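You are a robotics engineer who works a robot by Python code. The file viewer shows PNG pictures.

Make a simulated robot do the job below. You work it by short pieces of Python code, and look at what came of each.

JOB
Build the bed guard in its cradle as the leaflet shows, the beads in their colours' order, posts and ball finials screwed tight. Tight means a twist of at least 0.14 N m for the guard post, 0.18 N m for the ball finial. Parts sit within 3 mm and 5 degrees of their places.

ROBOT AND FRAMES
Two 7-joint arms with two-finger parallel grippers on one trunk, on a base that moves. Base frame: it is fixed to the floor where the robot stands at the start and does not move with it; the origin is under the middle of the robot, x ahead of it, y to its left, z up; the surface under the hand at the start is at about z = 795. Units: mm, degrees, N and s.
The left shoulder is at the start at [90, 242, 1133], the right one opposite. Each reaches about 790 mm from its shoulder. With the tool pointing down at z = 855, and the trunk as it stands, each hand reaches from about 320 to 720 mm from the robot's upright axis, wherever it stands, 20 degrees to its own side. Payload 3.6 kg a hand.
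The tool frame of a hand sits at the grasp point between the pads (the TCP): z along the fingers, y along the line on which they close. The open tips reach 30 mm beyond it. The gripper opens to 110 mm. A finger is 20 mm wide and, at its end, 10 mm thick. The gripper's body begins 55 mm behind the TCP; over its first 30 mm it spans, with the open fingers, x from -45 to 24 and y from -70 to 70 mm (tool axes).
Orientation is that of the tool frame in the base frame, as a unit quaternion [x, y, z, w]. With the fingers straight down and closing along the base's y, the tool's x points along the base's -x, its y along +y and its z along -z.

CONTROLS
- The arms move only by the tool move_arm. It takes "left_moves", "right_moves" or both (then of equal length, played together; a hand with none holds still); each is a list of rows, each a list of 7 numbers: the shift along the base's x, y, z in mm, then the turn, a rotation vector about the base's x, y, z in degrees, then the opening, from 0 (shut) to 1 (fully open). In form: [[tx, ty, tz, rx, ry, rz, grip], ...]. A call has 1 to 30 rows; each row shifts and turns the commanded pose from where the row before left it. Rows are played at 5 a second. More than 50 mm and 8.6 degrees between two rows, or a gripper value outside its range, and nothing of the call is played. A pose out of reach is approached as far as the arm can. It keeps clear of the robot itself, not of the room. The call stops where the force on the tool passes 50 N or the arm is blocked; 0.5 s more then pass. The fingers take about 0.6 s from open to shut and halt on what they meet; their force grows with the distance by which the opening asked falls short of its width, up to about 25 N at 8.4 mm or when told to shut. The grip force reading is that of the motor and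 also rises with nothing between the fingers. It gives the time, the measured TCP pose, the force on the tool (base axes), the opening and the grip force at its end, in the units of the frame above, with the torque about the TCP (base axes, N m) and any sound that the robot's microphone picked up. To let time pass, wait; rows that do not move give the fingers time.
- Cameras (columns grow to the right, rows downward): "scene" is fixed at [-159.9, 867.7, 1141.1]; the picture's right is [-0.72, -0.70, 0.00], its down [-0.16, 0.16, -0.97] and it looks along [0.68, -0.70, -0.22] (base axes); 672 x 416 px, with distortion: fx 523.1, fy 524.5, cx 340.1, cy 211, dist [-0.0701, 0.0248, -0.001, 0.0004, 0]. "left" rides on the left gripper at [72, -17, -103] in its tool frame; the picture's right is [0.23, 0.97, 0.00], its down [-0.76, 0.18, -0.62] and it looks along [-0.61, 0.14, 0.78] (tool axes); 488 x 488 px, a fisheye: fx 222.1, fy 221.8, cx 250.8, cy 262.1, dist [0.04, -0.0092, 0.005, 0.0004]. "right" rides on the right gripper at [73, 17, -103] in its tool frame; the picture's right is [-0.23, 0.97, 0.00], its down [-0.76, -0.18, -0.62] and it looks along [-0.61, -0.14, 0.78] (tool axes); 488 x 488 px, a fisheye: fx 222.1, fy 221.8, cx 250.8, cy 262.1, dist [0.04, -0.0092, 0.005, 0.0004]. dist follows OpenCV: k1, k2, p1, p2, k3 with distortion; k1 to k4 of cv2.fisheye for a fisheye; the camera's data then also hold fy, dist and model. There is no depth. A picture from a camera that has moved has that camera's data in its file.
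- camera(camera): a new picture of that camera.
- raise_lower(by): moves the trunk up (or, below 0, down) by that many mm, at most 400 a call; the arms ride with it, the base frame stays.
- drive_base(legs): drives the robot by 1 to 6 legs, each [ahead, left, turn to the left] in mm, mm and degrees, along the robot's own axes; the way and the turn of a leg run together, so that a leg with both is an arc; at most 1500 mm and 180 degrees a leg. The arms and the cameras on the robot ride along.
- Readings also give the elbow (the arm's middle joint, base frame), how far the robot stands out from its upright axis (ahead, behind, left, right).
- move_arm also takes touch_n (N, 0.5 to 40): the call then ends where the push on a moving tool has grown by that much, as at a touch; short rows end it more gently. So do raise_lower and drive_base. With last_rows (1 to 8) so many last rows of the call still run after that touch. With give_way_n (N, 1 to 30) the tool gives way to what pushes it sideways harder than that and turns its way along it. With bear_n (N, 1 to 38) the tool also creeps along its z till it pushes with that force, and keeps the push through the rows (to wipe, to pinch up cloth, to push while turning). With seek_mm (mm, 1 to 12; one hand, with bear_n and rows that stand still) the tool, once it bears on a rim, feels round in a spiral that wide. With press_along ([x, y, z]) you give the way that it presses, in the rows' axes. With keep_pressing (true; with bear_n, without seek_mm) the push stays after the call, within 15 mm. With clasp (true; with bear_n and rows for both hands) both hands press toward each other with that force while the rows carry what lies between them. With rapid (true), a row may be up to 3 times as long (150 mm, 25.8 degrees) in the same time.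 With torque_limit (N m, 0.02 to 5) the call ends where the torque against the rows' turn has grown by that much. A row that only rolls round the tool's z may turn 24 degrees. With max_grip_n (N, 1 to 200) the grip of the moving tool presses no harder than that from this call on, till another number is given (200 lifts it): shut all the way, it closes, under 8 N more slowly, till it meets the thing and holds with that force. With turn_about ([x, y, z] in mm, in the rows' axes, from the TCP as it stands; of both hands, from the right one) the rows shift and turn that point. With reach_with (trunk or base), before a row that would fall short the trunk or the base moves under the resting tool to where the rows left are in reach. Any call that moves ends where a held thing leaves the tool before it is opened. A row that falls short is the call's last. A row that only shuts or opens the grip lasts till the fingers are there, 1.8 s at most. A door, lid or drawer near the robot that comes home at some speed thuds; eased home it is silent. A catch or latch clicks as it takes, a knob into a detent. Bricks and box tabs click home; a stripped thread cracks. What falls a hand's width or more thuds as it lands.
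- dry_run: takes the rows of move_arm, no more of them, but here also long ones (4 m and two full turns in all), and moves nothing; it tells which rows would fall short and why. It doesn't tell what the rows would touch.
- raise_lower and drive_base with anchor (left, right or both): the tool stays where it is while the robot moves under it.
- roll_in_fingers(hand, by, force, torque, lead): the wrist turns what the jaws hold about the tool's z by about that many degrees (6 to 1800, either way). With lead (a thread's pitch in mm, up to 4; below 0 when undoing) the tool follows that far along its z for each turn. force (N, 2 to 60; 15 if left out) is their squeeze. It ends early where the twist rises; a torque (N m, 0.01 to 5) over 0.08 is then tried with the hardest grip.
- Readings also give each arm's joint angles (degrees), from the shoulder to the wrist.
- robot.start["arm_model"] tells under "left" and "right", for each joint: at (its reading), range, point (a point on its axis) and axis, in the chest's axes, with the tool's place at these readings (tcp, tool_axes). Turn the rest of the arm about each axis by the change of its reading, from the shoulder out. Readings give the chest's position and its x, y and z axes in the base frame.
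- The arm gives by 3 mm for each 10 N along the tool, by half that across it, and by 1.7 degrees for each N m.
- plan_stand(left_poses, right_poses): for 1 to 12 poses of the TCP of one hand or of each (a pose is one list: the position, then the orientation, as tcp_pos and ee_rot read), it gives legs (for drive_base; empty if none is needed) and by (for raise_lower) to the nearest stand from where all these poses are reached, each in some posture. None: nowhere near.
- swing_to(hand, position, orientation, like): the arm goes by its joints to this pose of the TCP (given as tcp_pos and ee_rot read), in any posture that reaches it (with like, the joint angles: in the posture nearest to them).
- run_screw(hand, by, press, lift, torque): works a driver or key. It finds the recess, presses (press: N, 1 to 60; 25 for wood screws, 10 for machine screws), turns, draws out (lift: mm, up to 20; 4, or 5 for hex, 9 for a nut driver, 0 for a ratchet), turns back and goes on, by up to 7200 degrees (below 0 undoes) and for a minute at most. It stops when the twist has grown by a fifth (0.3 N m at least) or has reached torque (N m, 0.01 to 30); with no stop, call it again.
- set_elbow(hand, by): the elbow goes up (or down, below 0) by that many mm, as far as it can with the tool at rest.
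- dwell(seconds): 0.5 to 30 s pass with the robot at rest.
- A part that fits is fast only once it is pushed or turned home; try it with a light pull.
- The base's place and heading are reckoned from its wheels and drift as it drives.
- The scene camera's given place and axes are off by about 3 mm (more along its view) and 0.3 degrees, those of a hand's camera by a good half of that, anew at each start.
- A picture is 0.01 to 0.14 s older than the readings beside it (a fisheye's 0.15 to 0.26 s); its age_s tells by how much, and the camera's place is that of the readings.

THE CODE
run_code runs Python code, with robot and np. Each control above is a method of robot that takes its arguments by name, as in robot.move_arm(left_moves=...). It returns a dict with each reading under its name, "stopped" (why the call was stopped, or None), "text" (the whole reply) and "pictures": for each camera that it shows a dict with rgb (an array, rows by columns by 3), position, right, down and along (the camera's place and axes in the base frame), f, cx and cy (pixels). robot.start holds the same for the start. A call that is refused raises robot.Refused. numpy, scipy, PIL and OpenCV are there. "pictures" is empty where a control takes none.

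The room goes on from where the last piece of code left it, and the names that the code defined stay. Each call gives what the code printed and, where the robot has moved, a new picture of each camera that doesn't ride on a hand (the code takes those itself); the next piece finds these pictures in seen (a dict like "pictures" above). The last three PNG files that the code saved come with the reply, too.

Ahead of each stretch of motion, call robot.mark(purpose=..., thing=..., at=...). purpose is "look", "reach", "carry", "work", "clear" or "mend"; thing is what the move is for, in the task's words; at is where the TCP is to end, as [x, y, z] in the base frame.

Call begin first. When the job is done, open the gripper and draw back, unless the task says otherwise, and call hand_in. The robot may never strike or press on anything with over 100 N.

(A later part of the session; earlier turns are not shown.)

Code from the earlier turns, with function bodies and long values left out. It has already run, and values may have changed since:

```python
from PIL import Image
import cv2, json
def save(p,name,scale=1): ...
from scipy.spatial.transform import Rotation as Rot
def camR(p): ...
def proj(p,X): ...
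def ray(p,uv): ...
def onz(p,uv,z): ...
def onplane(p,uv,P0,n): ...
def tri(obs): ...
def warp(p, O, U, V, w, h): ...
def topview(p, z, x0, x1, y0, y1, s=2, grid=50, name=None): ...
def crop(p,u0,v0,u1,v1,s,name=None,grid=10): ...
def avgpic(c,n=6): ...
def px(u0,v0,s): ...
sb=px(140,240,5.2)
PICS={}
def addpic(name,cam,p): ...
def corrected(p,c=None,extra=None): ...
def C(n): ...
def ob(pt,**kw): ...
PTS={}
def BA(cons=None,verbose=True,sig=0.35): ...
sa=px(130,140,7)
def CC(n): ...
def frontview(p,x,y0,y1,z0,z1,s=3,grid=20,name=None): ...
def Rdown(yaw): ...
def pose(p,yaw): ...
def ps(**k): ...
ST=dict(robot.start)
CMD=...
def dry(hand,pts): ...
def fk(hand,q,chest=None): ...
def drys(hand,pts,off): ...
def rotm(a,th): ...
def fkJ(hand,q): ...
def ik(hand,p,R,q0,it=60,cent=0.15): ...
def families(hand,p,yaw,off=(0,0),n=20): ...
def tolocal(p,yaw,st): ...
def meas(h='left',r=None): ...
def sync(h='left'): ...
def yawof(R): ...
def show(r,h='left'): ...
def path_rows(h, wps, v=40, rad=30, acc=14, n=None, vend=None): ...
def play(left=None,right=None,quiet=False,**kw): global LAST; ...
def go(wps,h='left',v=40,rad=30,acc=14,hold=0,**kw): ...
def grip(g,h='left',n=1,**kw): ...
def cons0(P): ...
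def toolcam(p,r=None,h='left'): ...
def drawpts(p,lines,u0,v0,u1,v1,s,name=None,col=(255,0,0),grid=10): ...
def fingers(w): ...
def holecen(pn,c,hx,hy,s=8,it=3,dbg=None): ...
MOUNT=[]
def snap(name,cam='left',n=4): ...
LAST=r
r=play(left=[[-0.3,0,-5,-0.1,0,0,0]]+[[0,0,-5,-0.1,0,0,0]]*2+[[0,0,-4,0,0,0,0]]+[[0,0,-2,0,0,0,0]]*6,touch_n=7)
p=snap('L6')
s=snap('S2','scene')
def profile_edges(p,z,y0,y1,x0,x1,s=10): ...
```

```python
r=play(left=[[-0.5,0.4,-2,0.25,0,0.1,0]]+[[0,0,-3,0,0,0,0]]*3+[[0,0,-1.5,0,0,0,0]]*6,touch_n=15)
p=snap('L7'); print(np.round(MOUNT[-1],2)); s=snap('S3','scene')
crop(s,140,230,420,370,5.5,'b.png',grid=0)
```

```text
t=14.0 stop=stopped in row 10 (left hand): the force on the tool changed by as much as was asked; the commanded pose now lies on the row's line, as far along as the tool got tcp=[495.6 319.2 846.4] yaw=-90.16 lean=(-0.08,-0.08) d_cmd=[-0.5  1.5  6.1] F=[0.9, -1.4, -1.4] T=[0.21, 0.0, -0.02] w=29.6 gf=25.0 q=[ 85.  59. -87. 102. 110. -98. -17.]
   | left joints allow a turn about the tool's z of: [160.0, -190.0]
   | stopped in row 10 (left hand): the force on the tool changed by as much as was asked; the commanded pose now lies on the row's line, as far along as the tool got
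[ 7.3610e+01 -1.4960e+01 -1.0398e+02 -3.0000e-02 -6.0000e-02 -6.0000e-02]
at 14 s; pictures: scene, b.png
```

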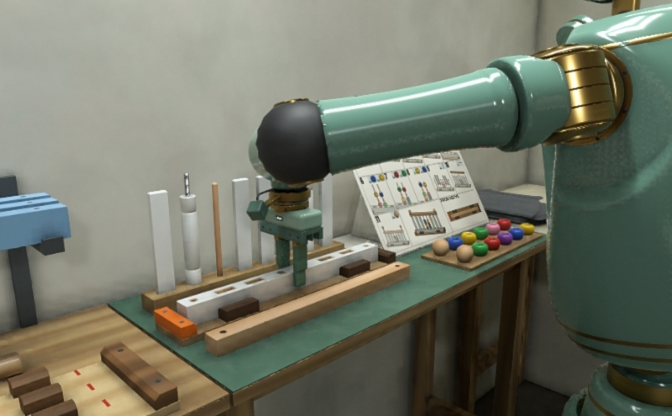

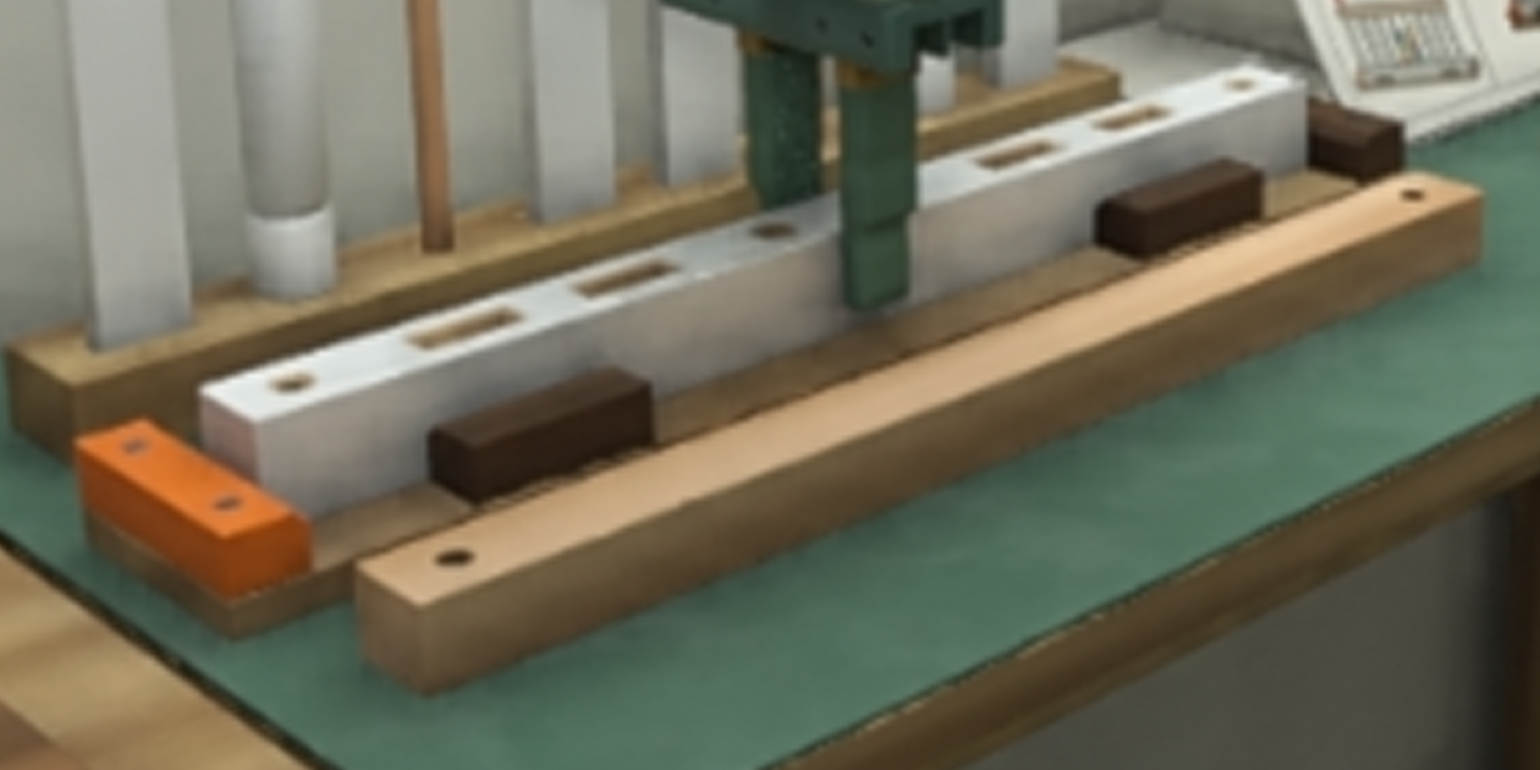

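```python
def mkread(p,yaw,lx,ly):
    R=Rot.from_rotvec(np.radians([ly,-lx,0]))*Rdown(yaw); return dict(left_tcp_pos=p,left_ee_rot=list(R.as_quat()))
PICS['L0']['read']=dict(left_tcp_pos=ST['left_tcp_pos'],left_ee_rot=ST['left_ee_rot'])
PICS['L1']['read']=mkread([359.9,318.2,925.],-88.06,-.08,-.08)
PICS['L2']['read']=mkread([359.2,318.4,834.8],-87.89,-.16,0)
PICS['L3']['read']=mkread([359.,318.8,834.6],-87.89,-.16,0)
for n in PICS:
    if 'read' in PICS[n]:
        PICS[n].setdefault('raw',{k:PICS[n][k].copy() for k in('position','right','down','along')})
        t=toolcam(PICS[n],PICS[n]['read']); print(n,np.round(t['position'],1),np.round(np.degrees(Rot.from_matrix(camR(t)@camR(toolcam(PICS['L0'],ST)).T).as_rotvec()),2))
M0=toolcam(PICS['L0'],ST)
def fromread(n):
    q=dict(PICS[n]); t,R=meas('left',q['read']); q['position']=t+R.apply(M0['position'])
    for k in('right','down','along'): q[k]=R.apply(M0[k])
    return corrected(q)
def profile_edges_y(p,z,x0,x1,y0,y1,s=10):
    im=warp(p,[x0,y0,z],[1.,0,0],[0,1/s,0],int(x1-x0),int((y1-y0)*s)).astype(float).mean(1)
    g=np.linalg.norm(np.gradient(cv2.GaussianBlur(im[:,None,:],(1,9),2)[:,0],axis=0),axis=1)
    from scipy.signal import find_peaks
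    pk,_=find_peaks(g,height=1.0,distance=15); out=[]
    for k in pk:
        a=slice(max(k-8,0),k+9); w=g[a]**2; out.append(round(y0+float((np.arange(len(g))[a]*w).sum()/w.sum())/s,2))
    return out
for n in('L1','L2','L3','L4','L5','L6','L7'):
    for lab,p in(('given',C(n)),('read ',fromread(n))):
        print(n,lab,profile_edges(p,807.7,350,400,453,462),profile_edges(p,807.7,350,400,530,541),profile_edges_y(p,807.7,463,475,412,421))
```

```text
L0 [  71.9  -16.4 -103.3] [0. 0. 0.]
L1 [  73.5  -16.5 -104. ] [ 0.01 -0.    0.04]
L2 [  71.8  -16.9 -102.6] [-0.12 -0.13 -0.07]
L3 [  71.9  -16.9 -102.7] [-0.12 -0.11 -0.05]
L4 [  74.2  -16.7 -104.1] [ 0.06 -0.06  0.05]
L5 [  74.3  -16.7 -104.1] [ 0.07 -0.07  0.08]
L6 [  73.2  -14.7 -104.2] [-0.15  0.06  0.07]
L7 [  73.6  -15.  -104. ] [-0.03 -0.06 -0.06]
L1 given [456.19] [532.88, 535.59] [415.74, 418.77, 420.38]
L1 read  [456.02] [532.56, 535.21] [414.06, 417.11, 419.6]
L2 given [455.24, 456.42] [531.47, 533.91, 536.03] [413.32, 415.02, 417.17]
L2 read  [455.87, 456.99] [532.24, 534.62, 536.87] [412.92, 414.8, 416.97]
L3 given [455.4, 456.64] [531.76, 534.21, 536.48] [413.45, 414.91, 417.24]
L3 read  [456.01, 457.21] [532.47, 534.92] [413.17, 414.62, 416.98]
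L4 given [457.25] [533.85, 535.25] [414.91, 418.26]
L4 read  [457.57] [533.9, 535.19] [412.79, 413.97, 416.05, 419.5]
L5 given [457.24] [534.8, 536.28] [415.74, 417.22, 419.58]
L5 read  [457.56] [534.66, 536.19] [413.36, 414.85, 417.27, 420.51]
L6 given [458.46] [537.02] [416.66, 418.67]
L6 read  [457.24] [535.39] [414.86, 416.91, 420.42]
L7 given [458.24] [536.93] [413.5, 415.45, 417.16, 419.09]
L7 read  [456.75] [535.03] [413.43, 415.18, 417.13, 420.56]
at 14 s; pictures: none, as the robot has not moved
```

```python
Mpos=np.array([72.6,-16.3,-103.4]); MR=Rot.from_rotvec(np.radians([-.03,-.05,0])).as_matrix()@camR(M0)
WORLD=[np.zeros(3),Rot.identity()]   # map <- robot's reckoned frame (identity until the base moves)
def setpose(p):
    t,R=meas('left',p['read']); raw=dict(p); raw.update(p['raw'])
    Rc=Rot.from_matrix(camR(raw).T@MR)          # tool orientation from the camera's given axes
    Rf=Rot.from_rotvec(0.5*(Rc*R.inv()).as_rotvec())*R
    t=WORLD[1].apply(t)+WORLD[0]; Rf=WORLD[1]*Rf
    p['tool']=(t,Rf); p['position']=t+Rf.apply(Mpos); p['right'],p['down'],p['along']=MR@Rf.as_matrix().T
for n in PICS:
    if 'read' in PICS[n]: setpose(PICS[n])
def snap(name,cam='left',n=4):
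    p=addpic(name,cam,avgpic(cam,n))
    if cam=='left':
        p['read']=dict(left_tcp_pos=LAST['left_tcp_pos'],left_ee_rot=LAST['left_ee_rot']); p['raw']={k:p[k].copy() for k in('position','right','down','along')}; setpose(p)
    return p
def toolcam(n):
    p=C(n); t,R=p['tool']; q=dict(p); q['position']=R.inv().apply(p['position']-t)
    for k in('right','down','along'): q[k]=R.inv().apply(p[k])
    return q
BA(cons0)
print({k:np.round(v['extra'],2) for k,v in PICS.items() if 'extra' in v})
for pn,z in(('L3',PTS['w_s2'][2]),('L7',PTS['w_s2'][2]+11.8)):
  t,R=PICS[pn]['tool']
  for y,hy in [(80,21),(24,11),(-24,11)]:
    c0=t+R.apply([y,0,0]); c0[2]=z
    uv,c,a=holecen(pn,c0,10.5,hy); print(pn,np.round(c,1),np.round(R.inv().apply(c-t),2))
```

```text
scene [ 1.   -0.88  4.45  0.32  0.19 -0.15]
left [ 0.18 -0.88  0.99 -0.04  0.01 -0.08]
right [ 0.35 -0.22 -2.66 -0.01  0.03  0.06]
bead_b1 [ 361.3 -241.5  816.2] {'S0': [-0.1, -0.1], 'R0': [-0.0, -0.1]}
bead_b2 [421.3 -77.  816.2] {'S0': [0.1, -0.0], 'R0': [0.1, 0.0]}
bead_g1 [361.3 -77.  816.1] {'S0': [-0.1, -0.2], 'R0': [-0.0, -0.1]}
bead_g2 [ 421.4 -186.7  816.2] {'S0': [0.2, 0.1], 'R0': [0.1, 0.1]}
bead_pi [ 421.2 -242.1  816.2] {'S0': [0.0, 0.1], 'R0': [-0.0, 0.0]}
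bead_pu [ 361.  -186.3  816.2] {'S0': [-0.1, -0.1], 'R0': [-0.1, -0.1]}
bead_r1 [ 362.8 -131.7  816.2] {'S0': [0.1, -0.1], 'R0': [0.1, 0.0]}
bead_r2 [ 420.7 -296.4  816.3] {'S0': [-0.1, 0.3], 'R0': [-0.1, 0.0]}
bead_y1 [ 361.4 -297.   816.2] {'S0': [0.1, 0.0], 'R0': [0.1, 0.1]}
bead_y2 [ 421.6 -132.3  816.2] {'S0': [-0.0, 0.0], 'R0': [-0.0, 0.0]}
c_a [457.8 476.4 808.2] {'L1': [0.1, -0.0], 'S0': [0.1, -0.1]}
c_b [510.7 476.7 808.3] {'L1': [-0.2, 0.1], 'S0': [-0.2, 0.0]}
c_c [458.1 417.6 808.2] {'L1': [0.2, 0.2], 'L0': [0.3, -0.5]}
c_d [511.3 417.4 808.2] {'L1': [-0.1, 0.2], 'L0': [0.4, 0.1]}
dowA_top [600.6 394.6 986.1] {'S0': [0.1, 0.2], 'R0': [0.2, 0.2]}
dowB_top [599.9 239.6 986. ] {'S0': [0.0, 0.0], 'R0': [0.0, 0.0], 'L1': [-0.0, -0.0]}
fin1 [361.9 -19.1 819.8] {'S0': [0.1, 0.0], 'R0': [0.0, 0.0]}
fin2 [421.6 -21.7 820. ] {'S0': [-0.2, -0.0], 'R0': [-0.1, -0.2]}
oscr2 [520.4 542.1 825.4] {'S0': [-0.1, -0.1], 'R0': [-0.2, -0.2]}
scr1 [470.7  92.7 824.9] {'L0': [0.0, 0.1], 'R0': [-0.0, -0.1]}
scr2 [520.3  92.7 825. ] {'L0': [-0.0, -0.0], 'R0': [0.0, 0.0]}
sl2_top [599.9 342.9 986. ] {'S0': [-0.0, -0.0], 'R0': [-0.0, -0.0]}
sl3_top [600.3 291.6 985.8] {'S0': [-0.0, -0.0], 'R0': [-0.0, -0.0]}
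t_L [411.9 513.  820.8] {'S0': [0.1, 0.2], 'L0': [-0.0, 0.1]}
t_R [412.1 134.2 820.8] {'S0': [0.2, -0.0], 'L0': [0.1, 0.0], 'R0': [0.1, 0.1]}
t_c1 [396.5 532.4 820.8] {'S0': [0.2, 0.1], 'L0': [0.1, 0.4]}
t_c2 [426.1 532.3 820.7] {'S0': [-0.2, -0.4], 'L0': [0.0, -0.4]}
t_c3 [397.7 114.2 820.8] {'L0': [0.0, -0.1], 'R0': [-0.0, 0.1]}
t_c4 [427.3 114.1 820.8] {'L0': [0.1, 0.1], 'R0': [-0.1, -0.1]}
w_c1 [335.6 527.2 828.8] {'S0': [0.2, 0.0], 'L0': [0.1, 0.2]}
w_c2 [365.2 528.3 828.8] {'S0': [-0.2, 0.1], 'L0': [-0.3, -0.3]}
w_c3 [350.6 108.6 828.8] {'S0': [0.1, -0.1], 'L0': [0.1, -0.0], 'R0': [0.0, 0.1]}
w_c4 [380.  109.  828.8] {'S0': [-0.6, -0.0], 'L0': [-0.3, -0.2], 'R0': [-0.0, -0.2]}
w_dowL [357.3 342.1 828.8] {'S0': [0.1, 0.0], 'L0': [0.1, -0.0], 'R0': [-0.1, -0.1], 'L1': [-0.0, -0.1], 'L2': [0.1, 0.1]}
w_dowR [359.  294.3 828.8] {'S0': [0.3, 0.0], 'L0': [-0.0, 0.1], 'R0': [-0.1, 0.0], 'L1': [0.2, -0.1], 'L2': [-0.0, -0.1]}
w_postL [351.3 507.4 828.8] {'S0': [0.2, 0.0], 'L0': [0.1, 0.2]}
w_postR [364.6 128.8 828.8] {'S0': [-0.1, 0.1], 'L0': [-0.2, 0.0], 'R0': [0.1, -0.1]}
w_s1 [353.4 453.2 828.8] {'S0': [-0.1, -0.1], 'L0': [-0.3, 0.1], 'L1': [-0.1, -0.1]}
w_s2 [355.3 398.  828.8] {'S0': [-0.1, -0.2], 'L0': [-0.2, 0.1], 'R0': [-0.0, 0.1], 'L1': [-0.0, 0.0], 'L2': [-0.1, -0.0]}
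w_s3 [360.6 238.6 828.8] {'S0': [-0.1, 0.1], 'L0': [-0.3, -0.1], 'R0': [0.1, -0.0], 'L1': [0.1, -0.1]}
w_s4 [362.8 184.  828.8] {'S0': [0.1, -0.0], 'L0': [-0.1, -0.0], 'R0': [0.2, 0.1]}
{'S0': array([ 0., -0.,  0.,  0.,  0., -0.]), 'L0': array([-0.03,  0.06, -0.08, -0.  ,  0.  ,  0.  ]), 'R0': array([ 0.02, -0.01, -0.06, -0.  ,  0.  ,  0.01]), 'L1': array([ 0.15,  0.  ,  0.12,  0.01, -0.  , -0.02]), 'L2': array([-0.11, -0.11, -0.02, -0.01,  0.  ,  0.01])}
L3 [355.8 397.9 828.8] [79.19 -0.22  5.91]
L3 [357.9 342.2 828.8] [23.39 -0.25  5.85]
L3 [359.6 294.1 828.8] [-24.67  -0.26   5.81]
L7 [495.5 398.4 840.6] [79.19 -0.36  5.73]
L7 [495.5 342.6 840.6] [23.42 -0.16  5.8 ]
L7 [495.4 294.5 840.6] [-24.74  -0.13   5.86]
at 14 s; pictures: none, as the robot has not moved
```

```python
import io,contextlib
def show(r,h='left'):
    p,R=meas(h,r); z=R.apply([0,0,1])
    st=r['stopped']; st=None if st is None else st[:110]
    print(f"t={r['time_s']} stop={st} tcp={p} yaw={yawof(R):.2f} lean=({np.degrees(z[0]):.2f},{np.degrees(z[1]):.2f}) d_cmd={np.round(p-CMD[h][0],1)} F={r[h+'_ft_force']} T={r[h+'_torque']} w={r[h+'_gripper_width']} gf={r[h+'_finger_force']} q={np.round(r[h+'_joint angles'])}")
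    for l in r['text'].split('\n'):
        k=l.split(':')[0]
        if not(k.startswith('left_') or k.startswith('right_') or 'joints allow' in k or k.startswith('stopped in row') or k in('time_s','trunk travel left (down, up)','robot x, y, heading','stands out','chest position','chest axes')): print('   |',l)
robot.mark(purpose='clear',thing='white bottom rail',at=[496,319,890])
r=grip(0.44)
robot.mark(purpose='reach',thing='left guard post',at=[600.2,446.3,968])
r=go([((495.6,319,900),-90),((515,410,1052),-90),((600.2,446.3,1052),-90)],rad=[35,50],v=44,hold=1)
p=snap('L8'); save(p,'a.png',2.5); s=snap('S4','scene')
topview(C('L8'),840.6,460,540,260,560,5,grid=10,name='b.png')
```

```text
t=14.7 stop=None tcp=[496.4 319.7 846.2] yaw=-90.00 lean=(-0.16,0.00) d_cmd=[ 0.8  0.5 -0.2] F=[0.3, -0.7, -0.3] T=[0.01, -0.01, -0.01] w=48.8 gf=0.0 q=[ 85.  59. -87. 102. 110. -98. -17.]
t=17.2 stop=None tcp=[ 600.3  444.6 1051.2] yaw=-90.00 lean=(-0.24,0.08) d_cmd=[ 0.1 -1.7 -0.8] F=[-0.6, 0.7, -0.7] T=[0.0, -0.02, -0.04] w=48.8 gf=0.1 q=[ 108.   47.  -80.   55.  134. -133.  -33.]
at 17 s; pictures: scene, a.png, b.png
```

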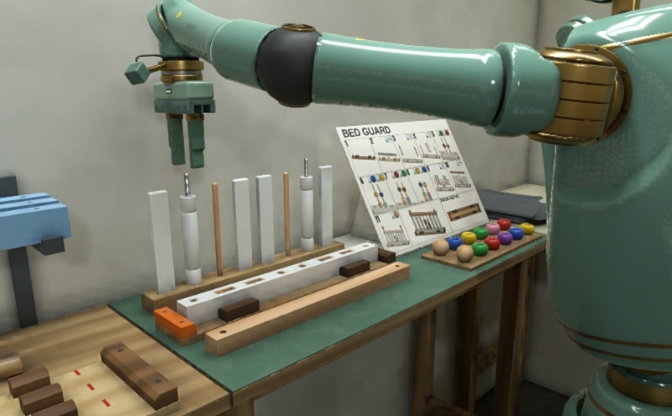

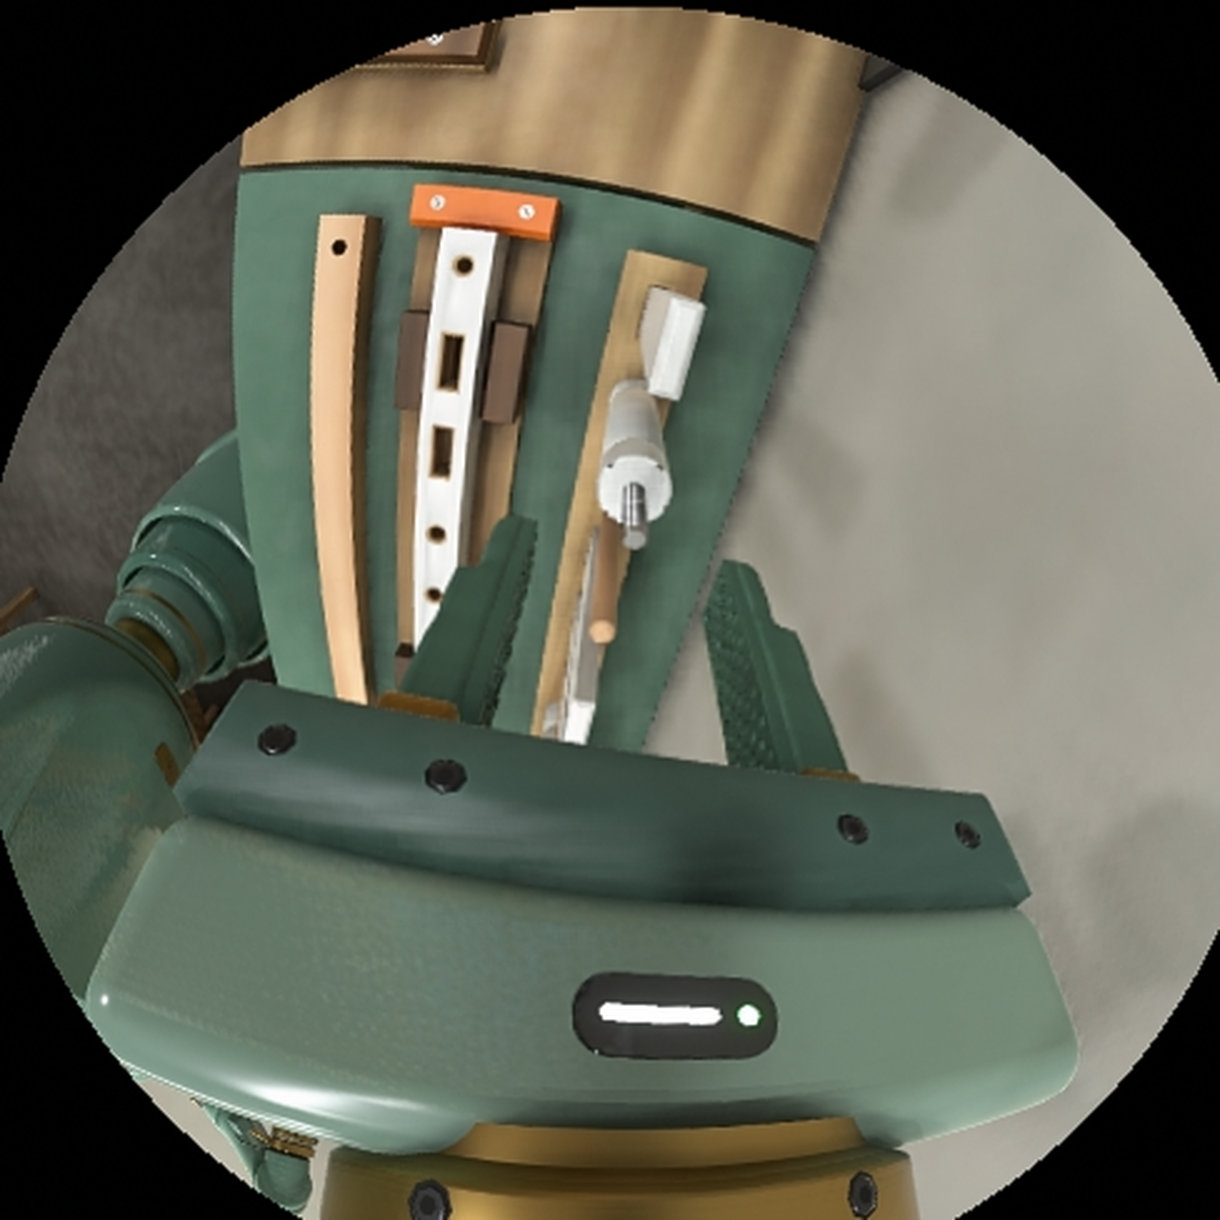

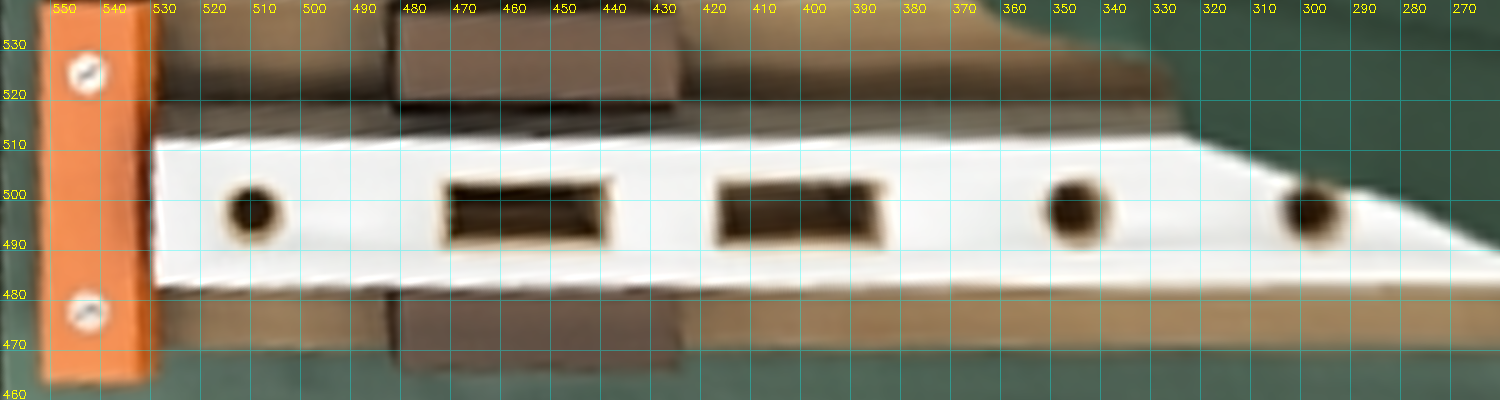

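```python
p=PICS['L8']; print(p['raw']['position'],p['position'])
a=crop(p,120,65,210,155,10); b=crop(p,215,90,305,180,10)
Image.fromarray(np.hstack([a,b])).save('a.png')
crop(p,205,170,295,305,9,'b.png')
s=PICS['S4']; crop(s,140,110,240,300,6.5,'c.png')
```

```text
[ 583.7  518.  1155.7] [ 584.51228027  517.23086019 1154.65779842]
at 17 s; pictures: a.png, b.png, c.png
```

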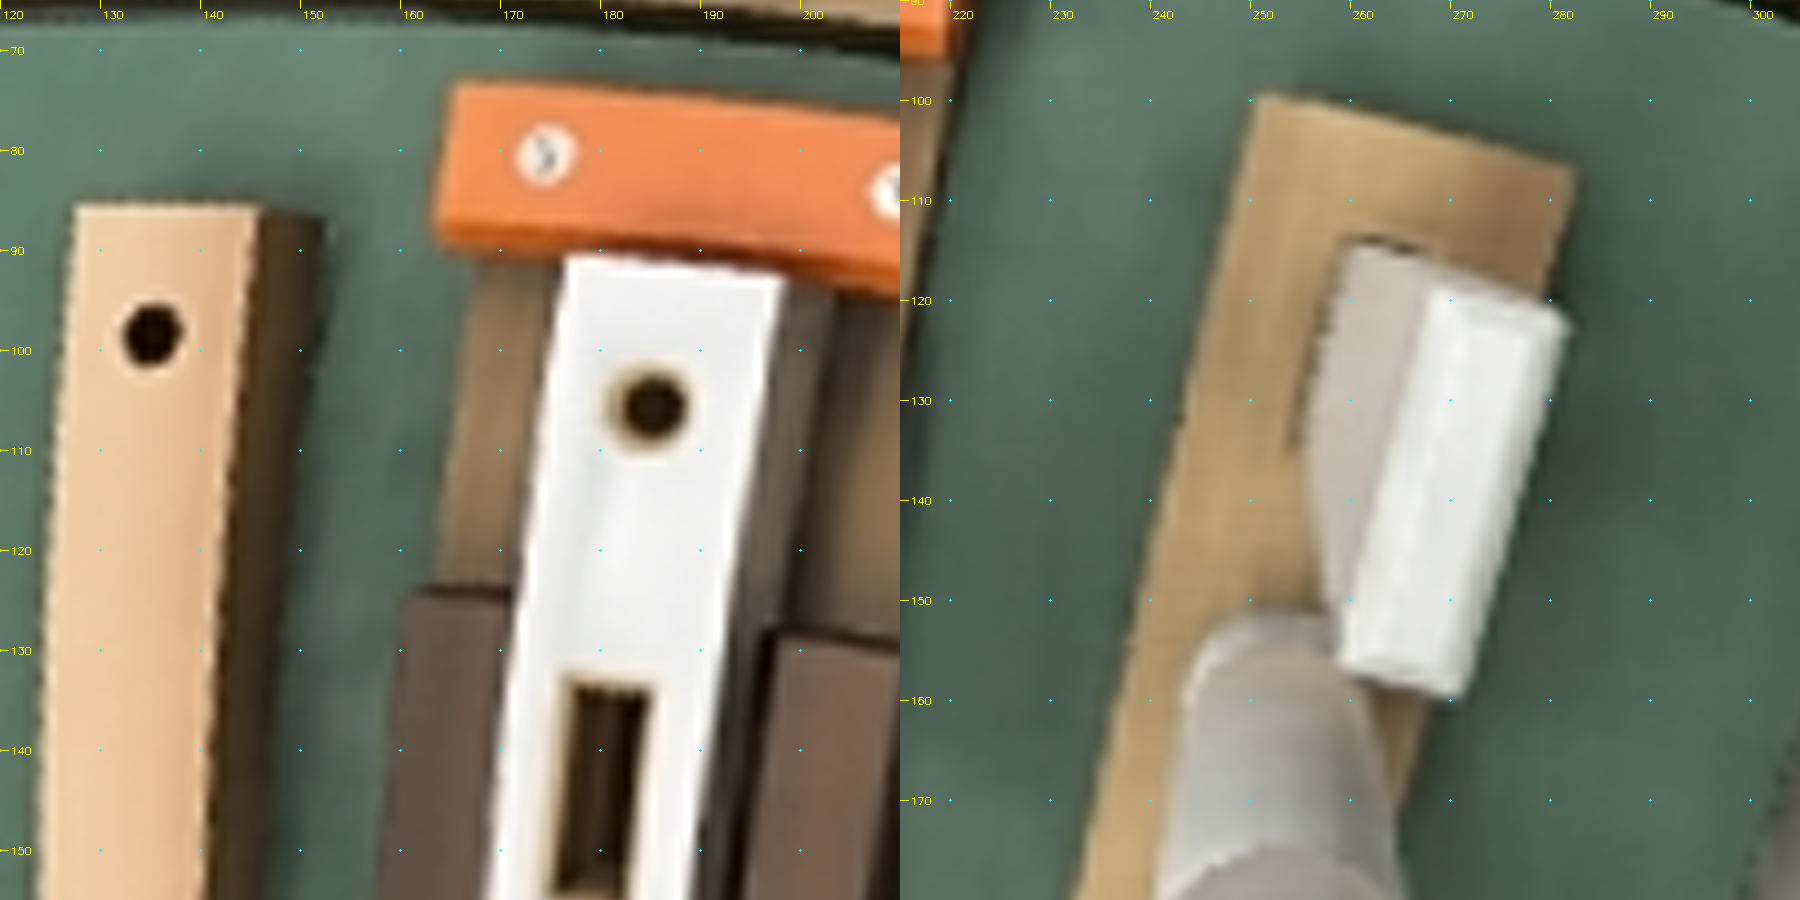

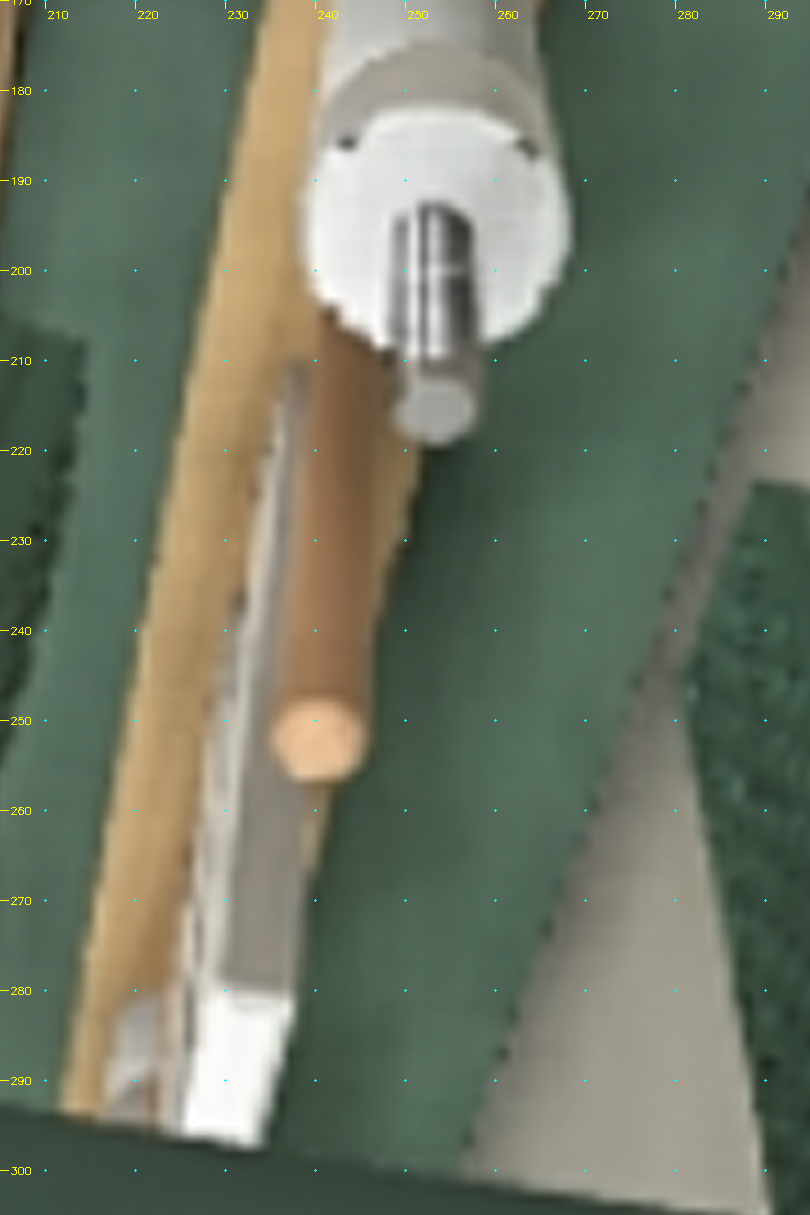

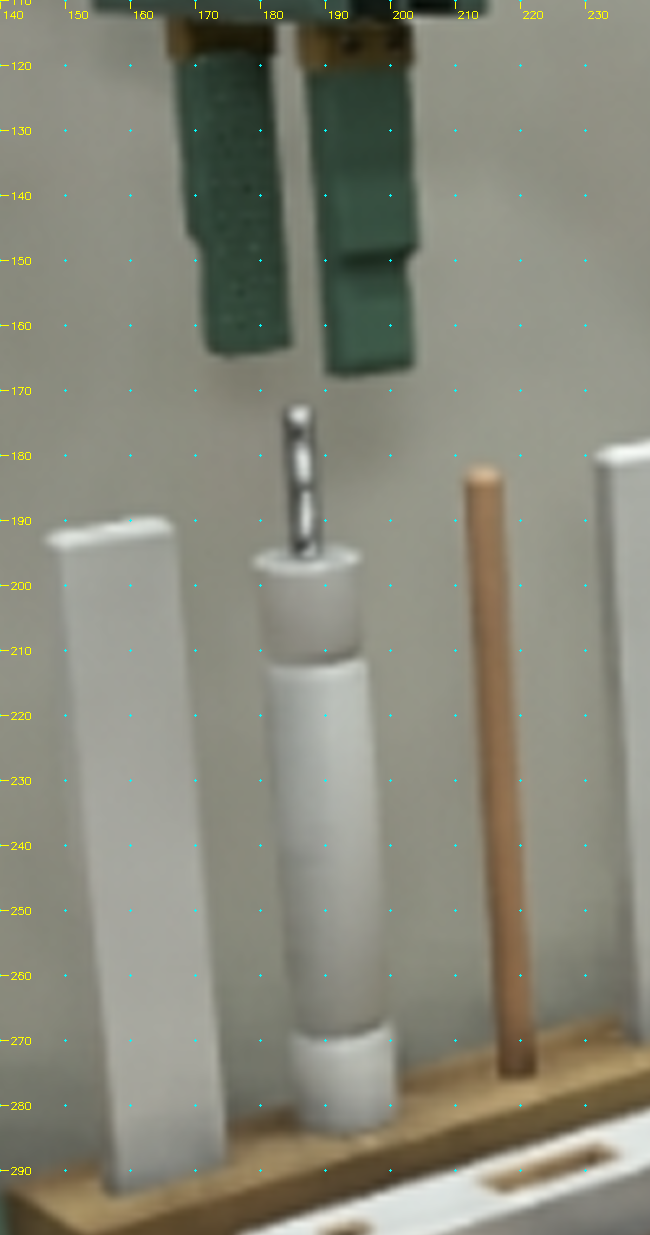

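```python
ob('t_L',L8=(135.3,98.5)); ob('t_c1',L8=(127.6,85.4)); ob('t_c2',L8=(145.8,85.4))
ob('oscr1',L8=(174.6,80.5),S0=sb(215,424)); ob('oscr2',L8=(210.2,84.2))
ob('dowA_top',L8=(240.5,252.2))
ob('pA_top',L8=(253.5,195.8),S0=sa(401,394)); ob('pA_stud',L8=(253.4,215.5),S0=sa(392,234))
ob('sl1_top',L8=(270.0,139.0),S0=sa(190,363))
# holes of the rail in the cradle
H={'h_postL':(507.8,10),'h_s1':(453.2,21),'h_s2':(398.4,21),'h_dowL':(342.5,11),'h_dowR':(294.5,11),'h_s3':(238.7,21),'h_s4':(183.8,21),'h_postR':(129.2,10)}
for n,(y,hy) in H.items():
    for pn in (['S4']+(['L8'] if y>340 else [])):
        try:
            uv,c,a=holecen(pn,(496.3,y+.5,840.6),11,hy+1); print(n,pn,np.round(c,1),round(a))
            if pn=='L8': ob(n,L8=uv)
        except Exception as e: print(n,pn,e)
for n in('h_s2','h_dowL','h_dowR'):
    uv,c,a=holecen('L7',(495.5,H[n][0],840.6),10.5,H[n][1]); ob(n,L7=uv)
crop(PICS['S4'],165,235,385,315,7,'a.png')
```

```text
h_postL S4 [495.6 507.3 840.6] 117
h_postL L8 [497.  509.4 840.6] 121
h_s1 S4 [495.8 452.5 840.6] 434
h_s1 L8 [497.2 454.9 840.6] 478
h_s2 S4 [495.7 397.7 840.6] 420
h_s2 L8 [497.3 400.2 840.6] 477
h_dowL S4 [496.1 341.9 840.6] 144
h_dowL L8 [497.5 344.6 840.6] 157
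h_dowR S4 [496.1 294.3 840.6] 149
h_s3 S4 [495.9 239.3 840.6] 394
h_s4 S4 [495.7 184.  840.6] 384
h_postR S4 [495.2 129.2 840.6] 72
at 17 s; pictures: a.png
```

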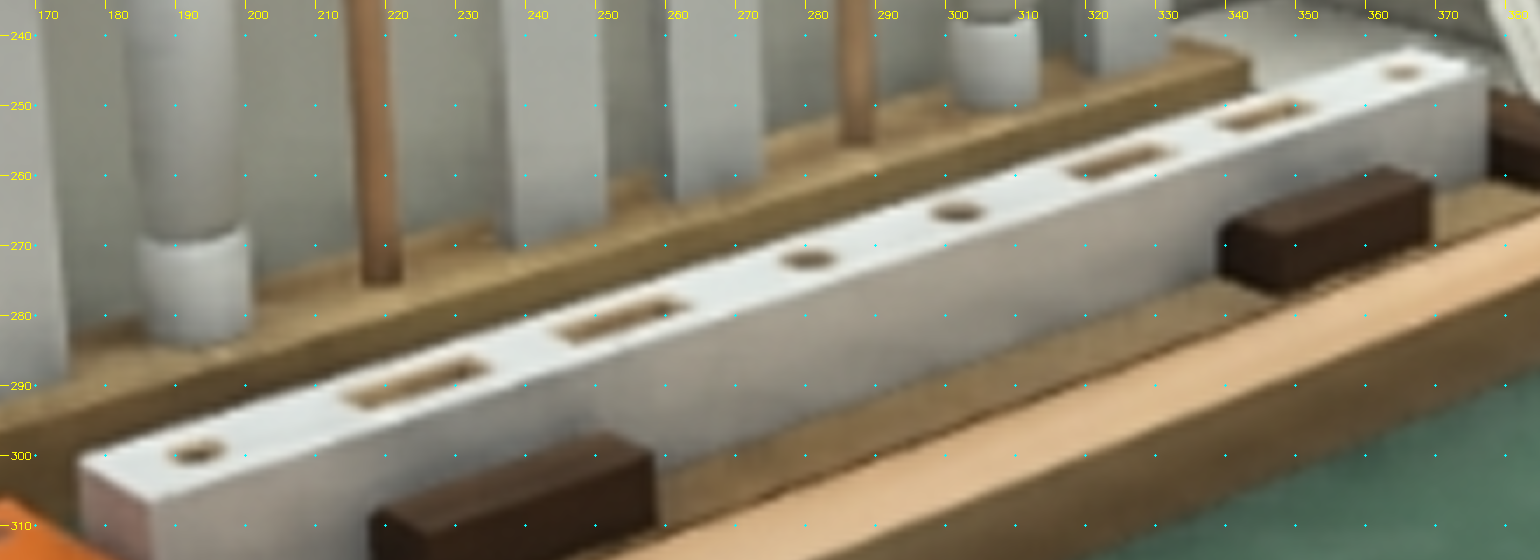

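```python
for n,(y,hy) in H.items():
    uv,c,a=holecen('S4',(495.7,y,840.6),11,hy+1); ob(n,S4=uv)
def cons0(P):
    r=[]
    for pre,sg in(('w_',.2),('t_',.2),('bead_',.3),('c_',.3),('h_',.2)):
        w=np.array([P[k][2] for k in P if k.startswith(pre)]); r+=list((w-w.mean())/sg)
    return r
with contextlib.redirect_stdout(io.StringIO()) as f: BA(cons0)
print('\n'.join(l for l in f.getvalue().split('\n') if not l.startswith(('bead','w_c','c_'))))
print({k:np.round(v['extra'],2) for k,v in PICS.items() if 'extra' in v})
```

```text
scene [ 1.13 -1.32  1.87  0.4   0.24 -0.06]
left [ 0.71 -1.31  1.35  0.    0.06  0.01]
right [-0.25  0.19 -2.26  0.02  0.03  0.1 ]
dowA_top [601.9 395.7 984.8] {'S0': [-0.1, 0.3], 'R0': [0.2, 0.1], 'L8': [-0.0, 0.1]}
dowB_top [601.3 239.8 985. ] {'S0': [0.1, -0.0], 'R0': [0.0, 0.0], 'L1': [-0.0, -0.0]}
fin1 [362.6 -20.2 818.5] {'S0': [0.1, 0.0], 'R0': [0.0, 0.0]}
fin2 [422.5 -22.7 818.7] {'S0': [-0.3, -0.1], 'R0': [-0.1, -0.2]}
h_dowL [496.3 342.7 839.4] {'L8': [-0.1, 0.0], 'L7': [0.0, -0.0], 'S4': [0.1, 0.0]}
h_dowR [496.2 294.4 839.4] {'L7': [0.1, -0.1], 'S4': [0.3, -0.1]}
h_postL [496.  508.5 839.4] {'L8': [0.0, -0.0], 'S4': [0.0, -0.1]}
h_s1 [496.1 453.6 839.4] {'L8': [-0.0, 0.0], 'S4': [-0.0, -0.0]}
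h_s2 [496.2 398.7 839.4] {'L8': [-0.1, -0.0], 'L7': [-0.0, 0.0], 'S4': [-0.1, -0.0]}
oscr1 [471.4 542.9 824. ] {'L8': [0.0, -0.1], 'S0': [0.1, -0.0]}
oscr2 [521.4 543.  823.7] {'S0': [-0.0, -0.1], 'R0': [-0.2, -0.2], 'L8': [0.0, -0.1]}
pA_stud [ 602.1  446.9 1007.6] {'L8': [0.0, -0.0], 'S0': [0.1, -0.1]}
pA_top [602.2 447.5 970. ] {'L8': [0.0, -0.0], 'S0': [0.0, -0.0]}
scr1 [471.7  92.1 823.7] {'L0': [0.0, 0.1], 'R0': [-0.0, -0.1]}
scr2 [521.5  92.1 823.9] {'L0': [-0.0, -0.0], 'R0': [0.0, 0.0]}
sl1_top [601.8 499.8 984.8] {'L8': [-0.1, 0.1], 'S0': [-0.3, 0.0]}
sl2_top [601.2 343.5 985. ] {'S0': [-0.0, -0.0], 'R0': [-0.0, -0.0]}
sl3_top [601.7 292.  984.8] {'S0': [-0.0, -0.0], 'R0': [-0.0, -0.0]}
t_L [412.4 513.7 819.3] {'S0': [0.1, 0.1], 'L0': [-0.0, 0.1], 'L8': [0.0, -0.1]}
t_R [412.9 133.6 819.3] {'S0': [0.2, 0.0], 'L0': [0.1, -0.0], 'R0': [0.0, 0.2]}
t_c1 [397.1 533.3 819.2] {'S0': [0.2, 0.2], 'L0': [0.2, 0.4], 'L8': [-0.0, 0.1]}
t_c2 [426.9 533.4 819.2] {'S0': [-0.4, -0.3], 'L0': [0.1, -0.2], 'L8': [-0.1, 0.2]}
t_c3 [398.5 113.5 819.3] {'L0': [0.1, -0.1], 'R0': [-0.0, 0.1]}
t_c4 [428.2 113.5 819.3] {'L0': [0.2, 0.1], 'R0': [-0.2, -0.1]}
w_dowL [357.7 342.2 827.5] {'S0': [0.1, 0.0], 'L0': [0.0, -0.1], 'R0': [-0.1, -0.1], 'L1': [-0.0, -0.1], 'L2': [0.1, 0.0]}
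w_dowR [359.5 294.2 827.5] {'S0': [0.3, 0.0], 'L0': [-0.2, 0.1], 'R0': [-0.1, 0.0], 'L1': [0.2, -0.0], 'L2': [-0.0, -0.2]}
w_postL [351.6 508.1 827.5] {'S0': [0.2, 0.0], 'L0': [0.2, 0.2]}
w_postR [365.2 128.2 827.5] {'S0': [-0.1, 0.1], 'L0': [-0.2, 0.0], 'R0': [0.1, -0.1]}
w_s1 [353.7 453.7 827.5] {'S0': [-0.1, -0.1], 'L0': [-0.2, 0.1], 'L1': [-0.1, -0.1]}
w_s2 [355.6 398.3 827.4] {'S0': [-0.1, -0.1], 'L0': [-0.2, 0.1], 'R0': [0.1, 0.1], 'L1': [-0.0, -0.0], 'L2': [-0.1, -0.0]}
w_s3 [361.1 238.3 827.5] {'S0': [-0.1, 0.1], 'L0': [-0.4, -0.1], 'R0': [0.1, -0.0], 'L1': [0.1, -0.1]}
w_s4 [363.3 183.6 827.4] {'S0': [0.1, -0.0], 'L0': [-0.1, -0.1], 'R0': [0.3, 0.1]}

{'S0': array([-0.,  0., -0.,  0.,  0., -0.]), 'L0': array([-0.01,  0.14, -0.18,  0.01, -0.01, -0.02]), 'R0': array([-0.01,  0.01, -0.05,  0.  ,  0.  ,  0.01]), 'L1': array([ 0.29, -0.09,  0.05, -0.01, -0.02, -0.02]), 'L2': array([-0.09, -0.33,  0.05, -0.02,  0.  ,  0.01]), 'L7': array([ 0.31, -0.17,  0.06, -0.01, -0.02, -0.  ]), 'L8': array([-0.49,  0.4 ,  0.05,  0.04,  0.06,  0.05]), 'S4': array([ 0., -0.,  0., -0., -0.,  0.])}
at 17 s; pictures: none, as the robot has not moved
```

```python
CMD['left']=list(PICS['L8']['tool'])
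r=go([((602.3,447.5,1020),-90,0.40),((602.3,447.5,964),-90,0.40)],v=30,hold=1)
p=snap('L9')
tc=toolcam('L9')
def circ(c,r,n=24): return [(c[0]+r*np.cos(a),c[1]+r*np.sin(a),c[2]) for a in np.linspace(0,2*np.pi,n+1)]
drawpts(C('L9'),[circ((602.1,447.3,969.7),13),circ((602.1,447.3,819.7),13),circ((602.1,447.3,969.7),4)],170,130,330,310,6,'a.png')
```

```text
t=18.9 stop=None tcp=[602.2 448.2 964. ] yaw=-89.68 lean=(0.32,0.00) d_cmd=[-0.1  0.7  0. ] F=[0.2, -0.2, 0.6] T=[-0.03, 0.02, -0.04] w=44.7 gf=0.1 q=[  97.   50.  -77.   59.  123. -119.  -41.]
at 19 s; pictures: scene, a.png
```

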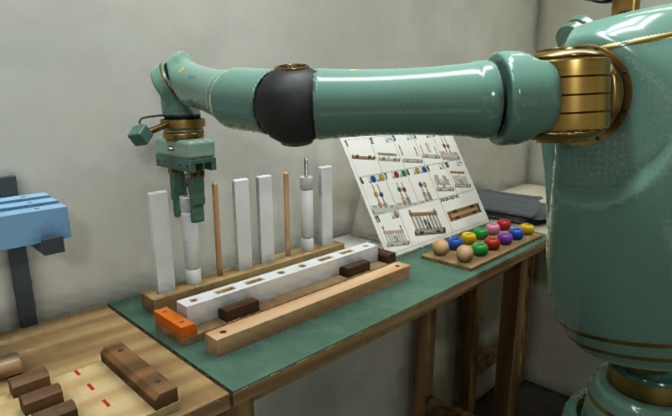

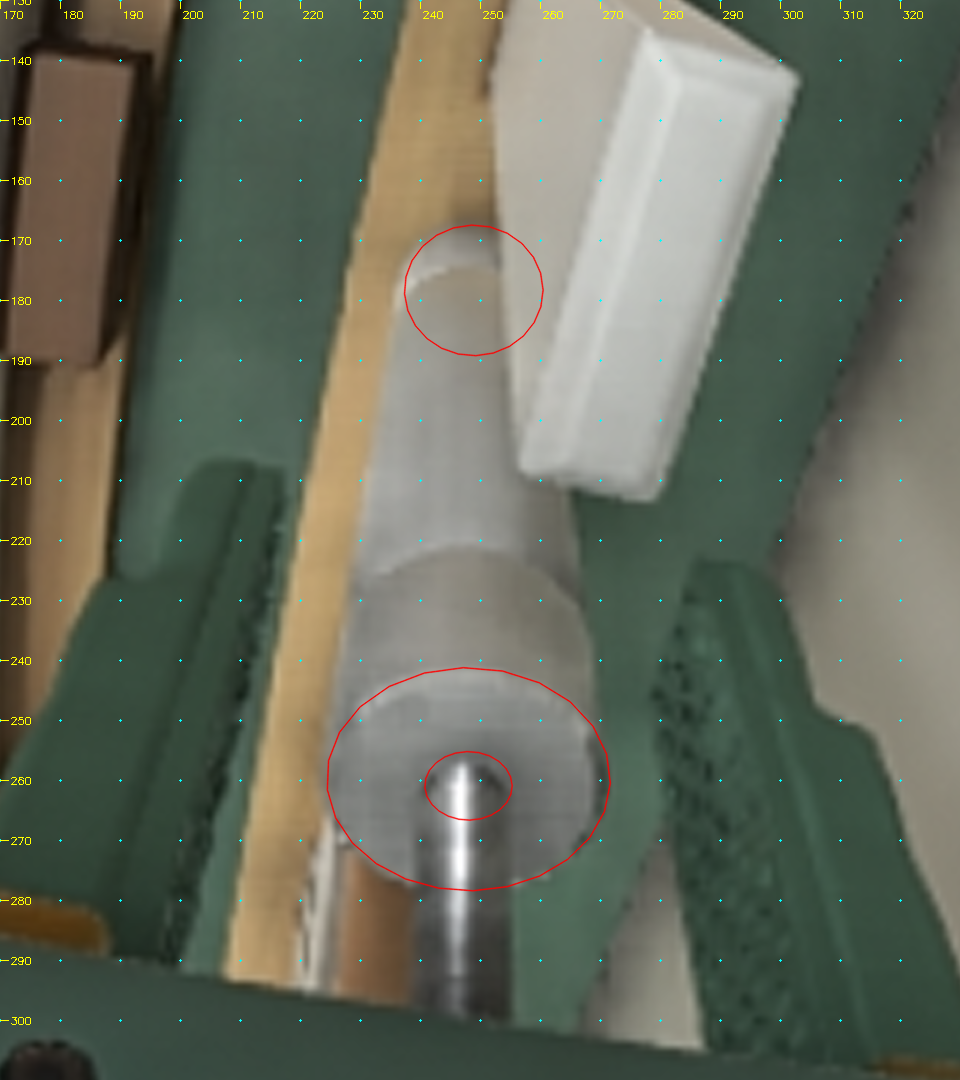

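```python
r=play(left=[[0,-0.5,0,0,0.2,-0.2,0.0],[0,0,0,0,0,0,0.0]])
CMD['left'][1]=Rdown(-90)
p=snap('L10')
robot.mark(purpose='carry',thing='left guard post',at=[496,508.5,990])
x,y,_=CMD['left'][0]
r=go([((x,y,1028),-90),((496,508.5,1028),-90),((496,508.5,1014),-90)],rad=[25,12],v=32,acc=12,hold=1)
p=snap('L11'); s=snap('S5','scene')
crop(p,170,110,330,310,5,'a.png'); crop(s,160,220,230,320,12,'b.png')
```

```text
t=19.6 stop=None tcp=[603.2 446.2 964.3] yaw=-89.84 lean=(0.24,-0.08) d_cmd=[ 0.9 -0.8  0.3] F=[0.5, -0.4, 0.4] T=[0.01, 0.04, 0.01] w=24.9 gf=24.9 q=[  97.   49.  -77.   58.  123. -120.  -41.]
t=21.7 stop=None tcp=[ 496.5  508.  1016.5] yaw=-90.00 lean=(0.24,-0.08) d_cmd=[ 0.5 -0.5  2.5] F=[0.3, -0.3, -1.2] T=[0.0, 0.03, 0.01] w=24.9 gf=25.4 q=[ 102.   72.  -79.   82.  134. -128.  -34.]
at 22 s; pictures: scene, a.png, b.png
```

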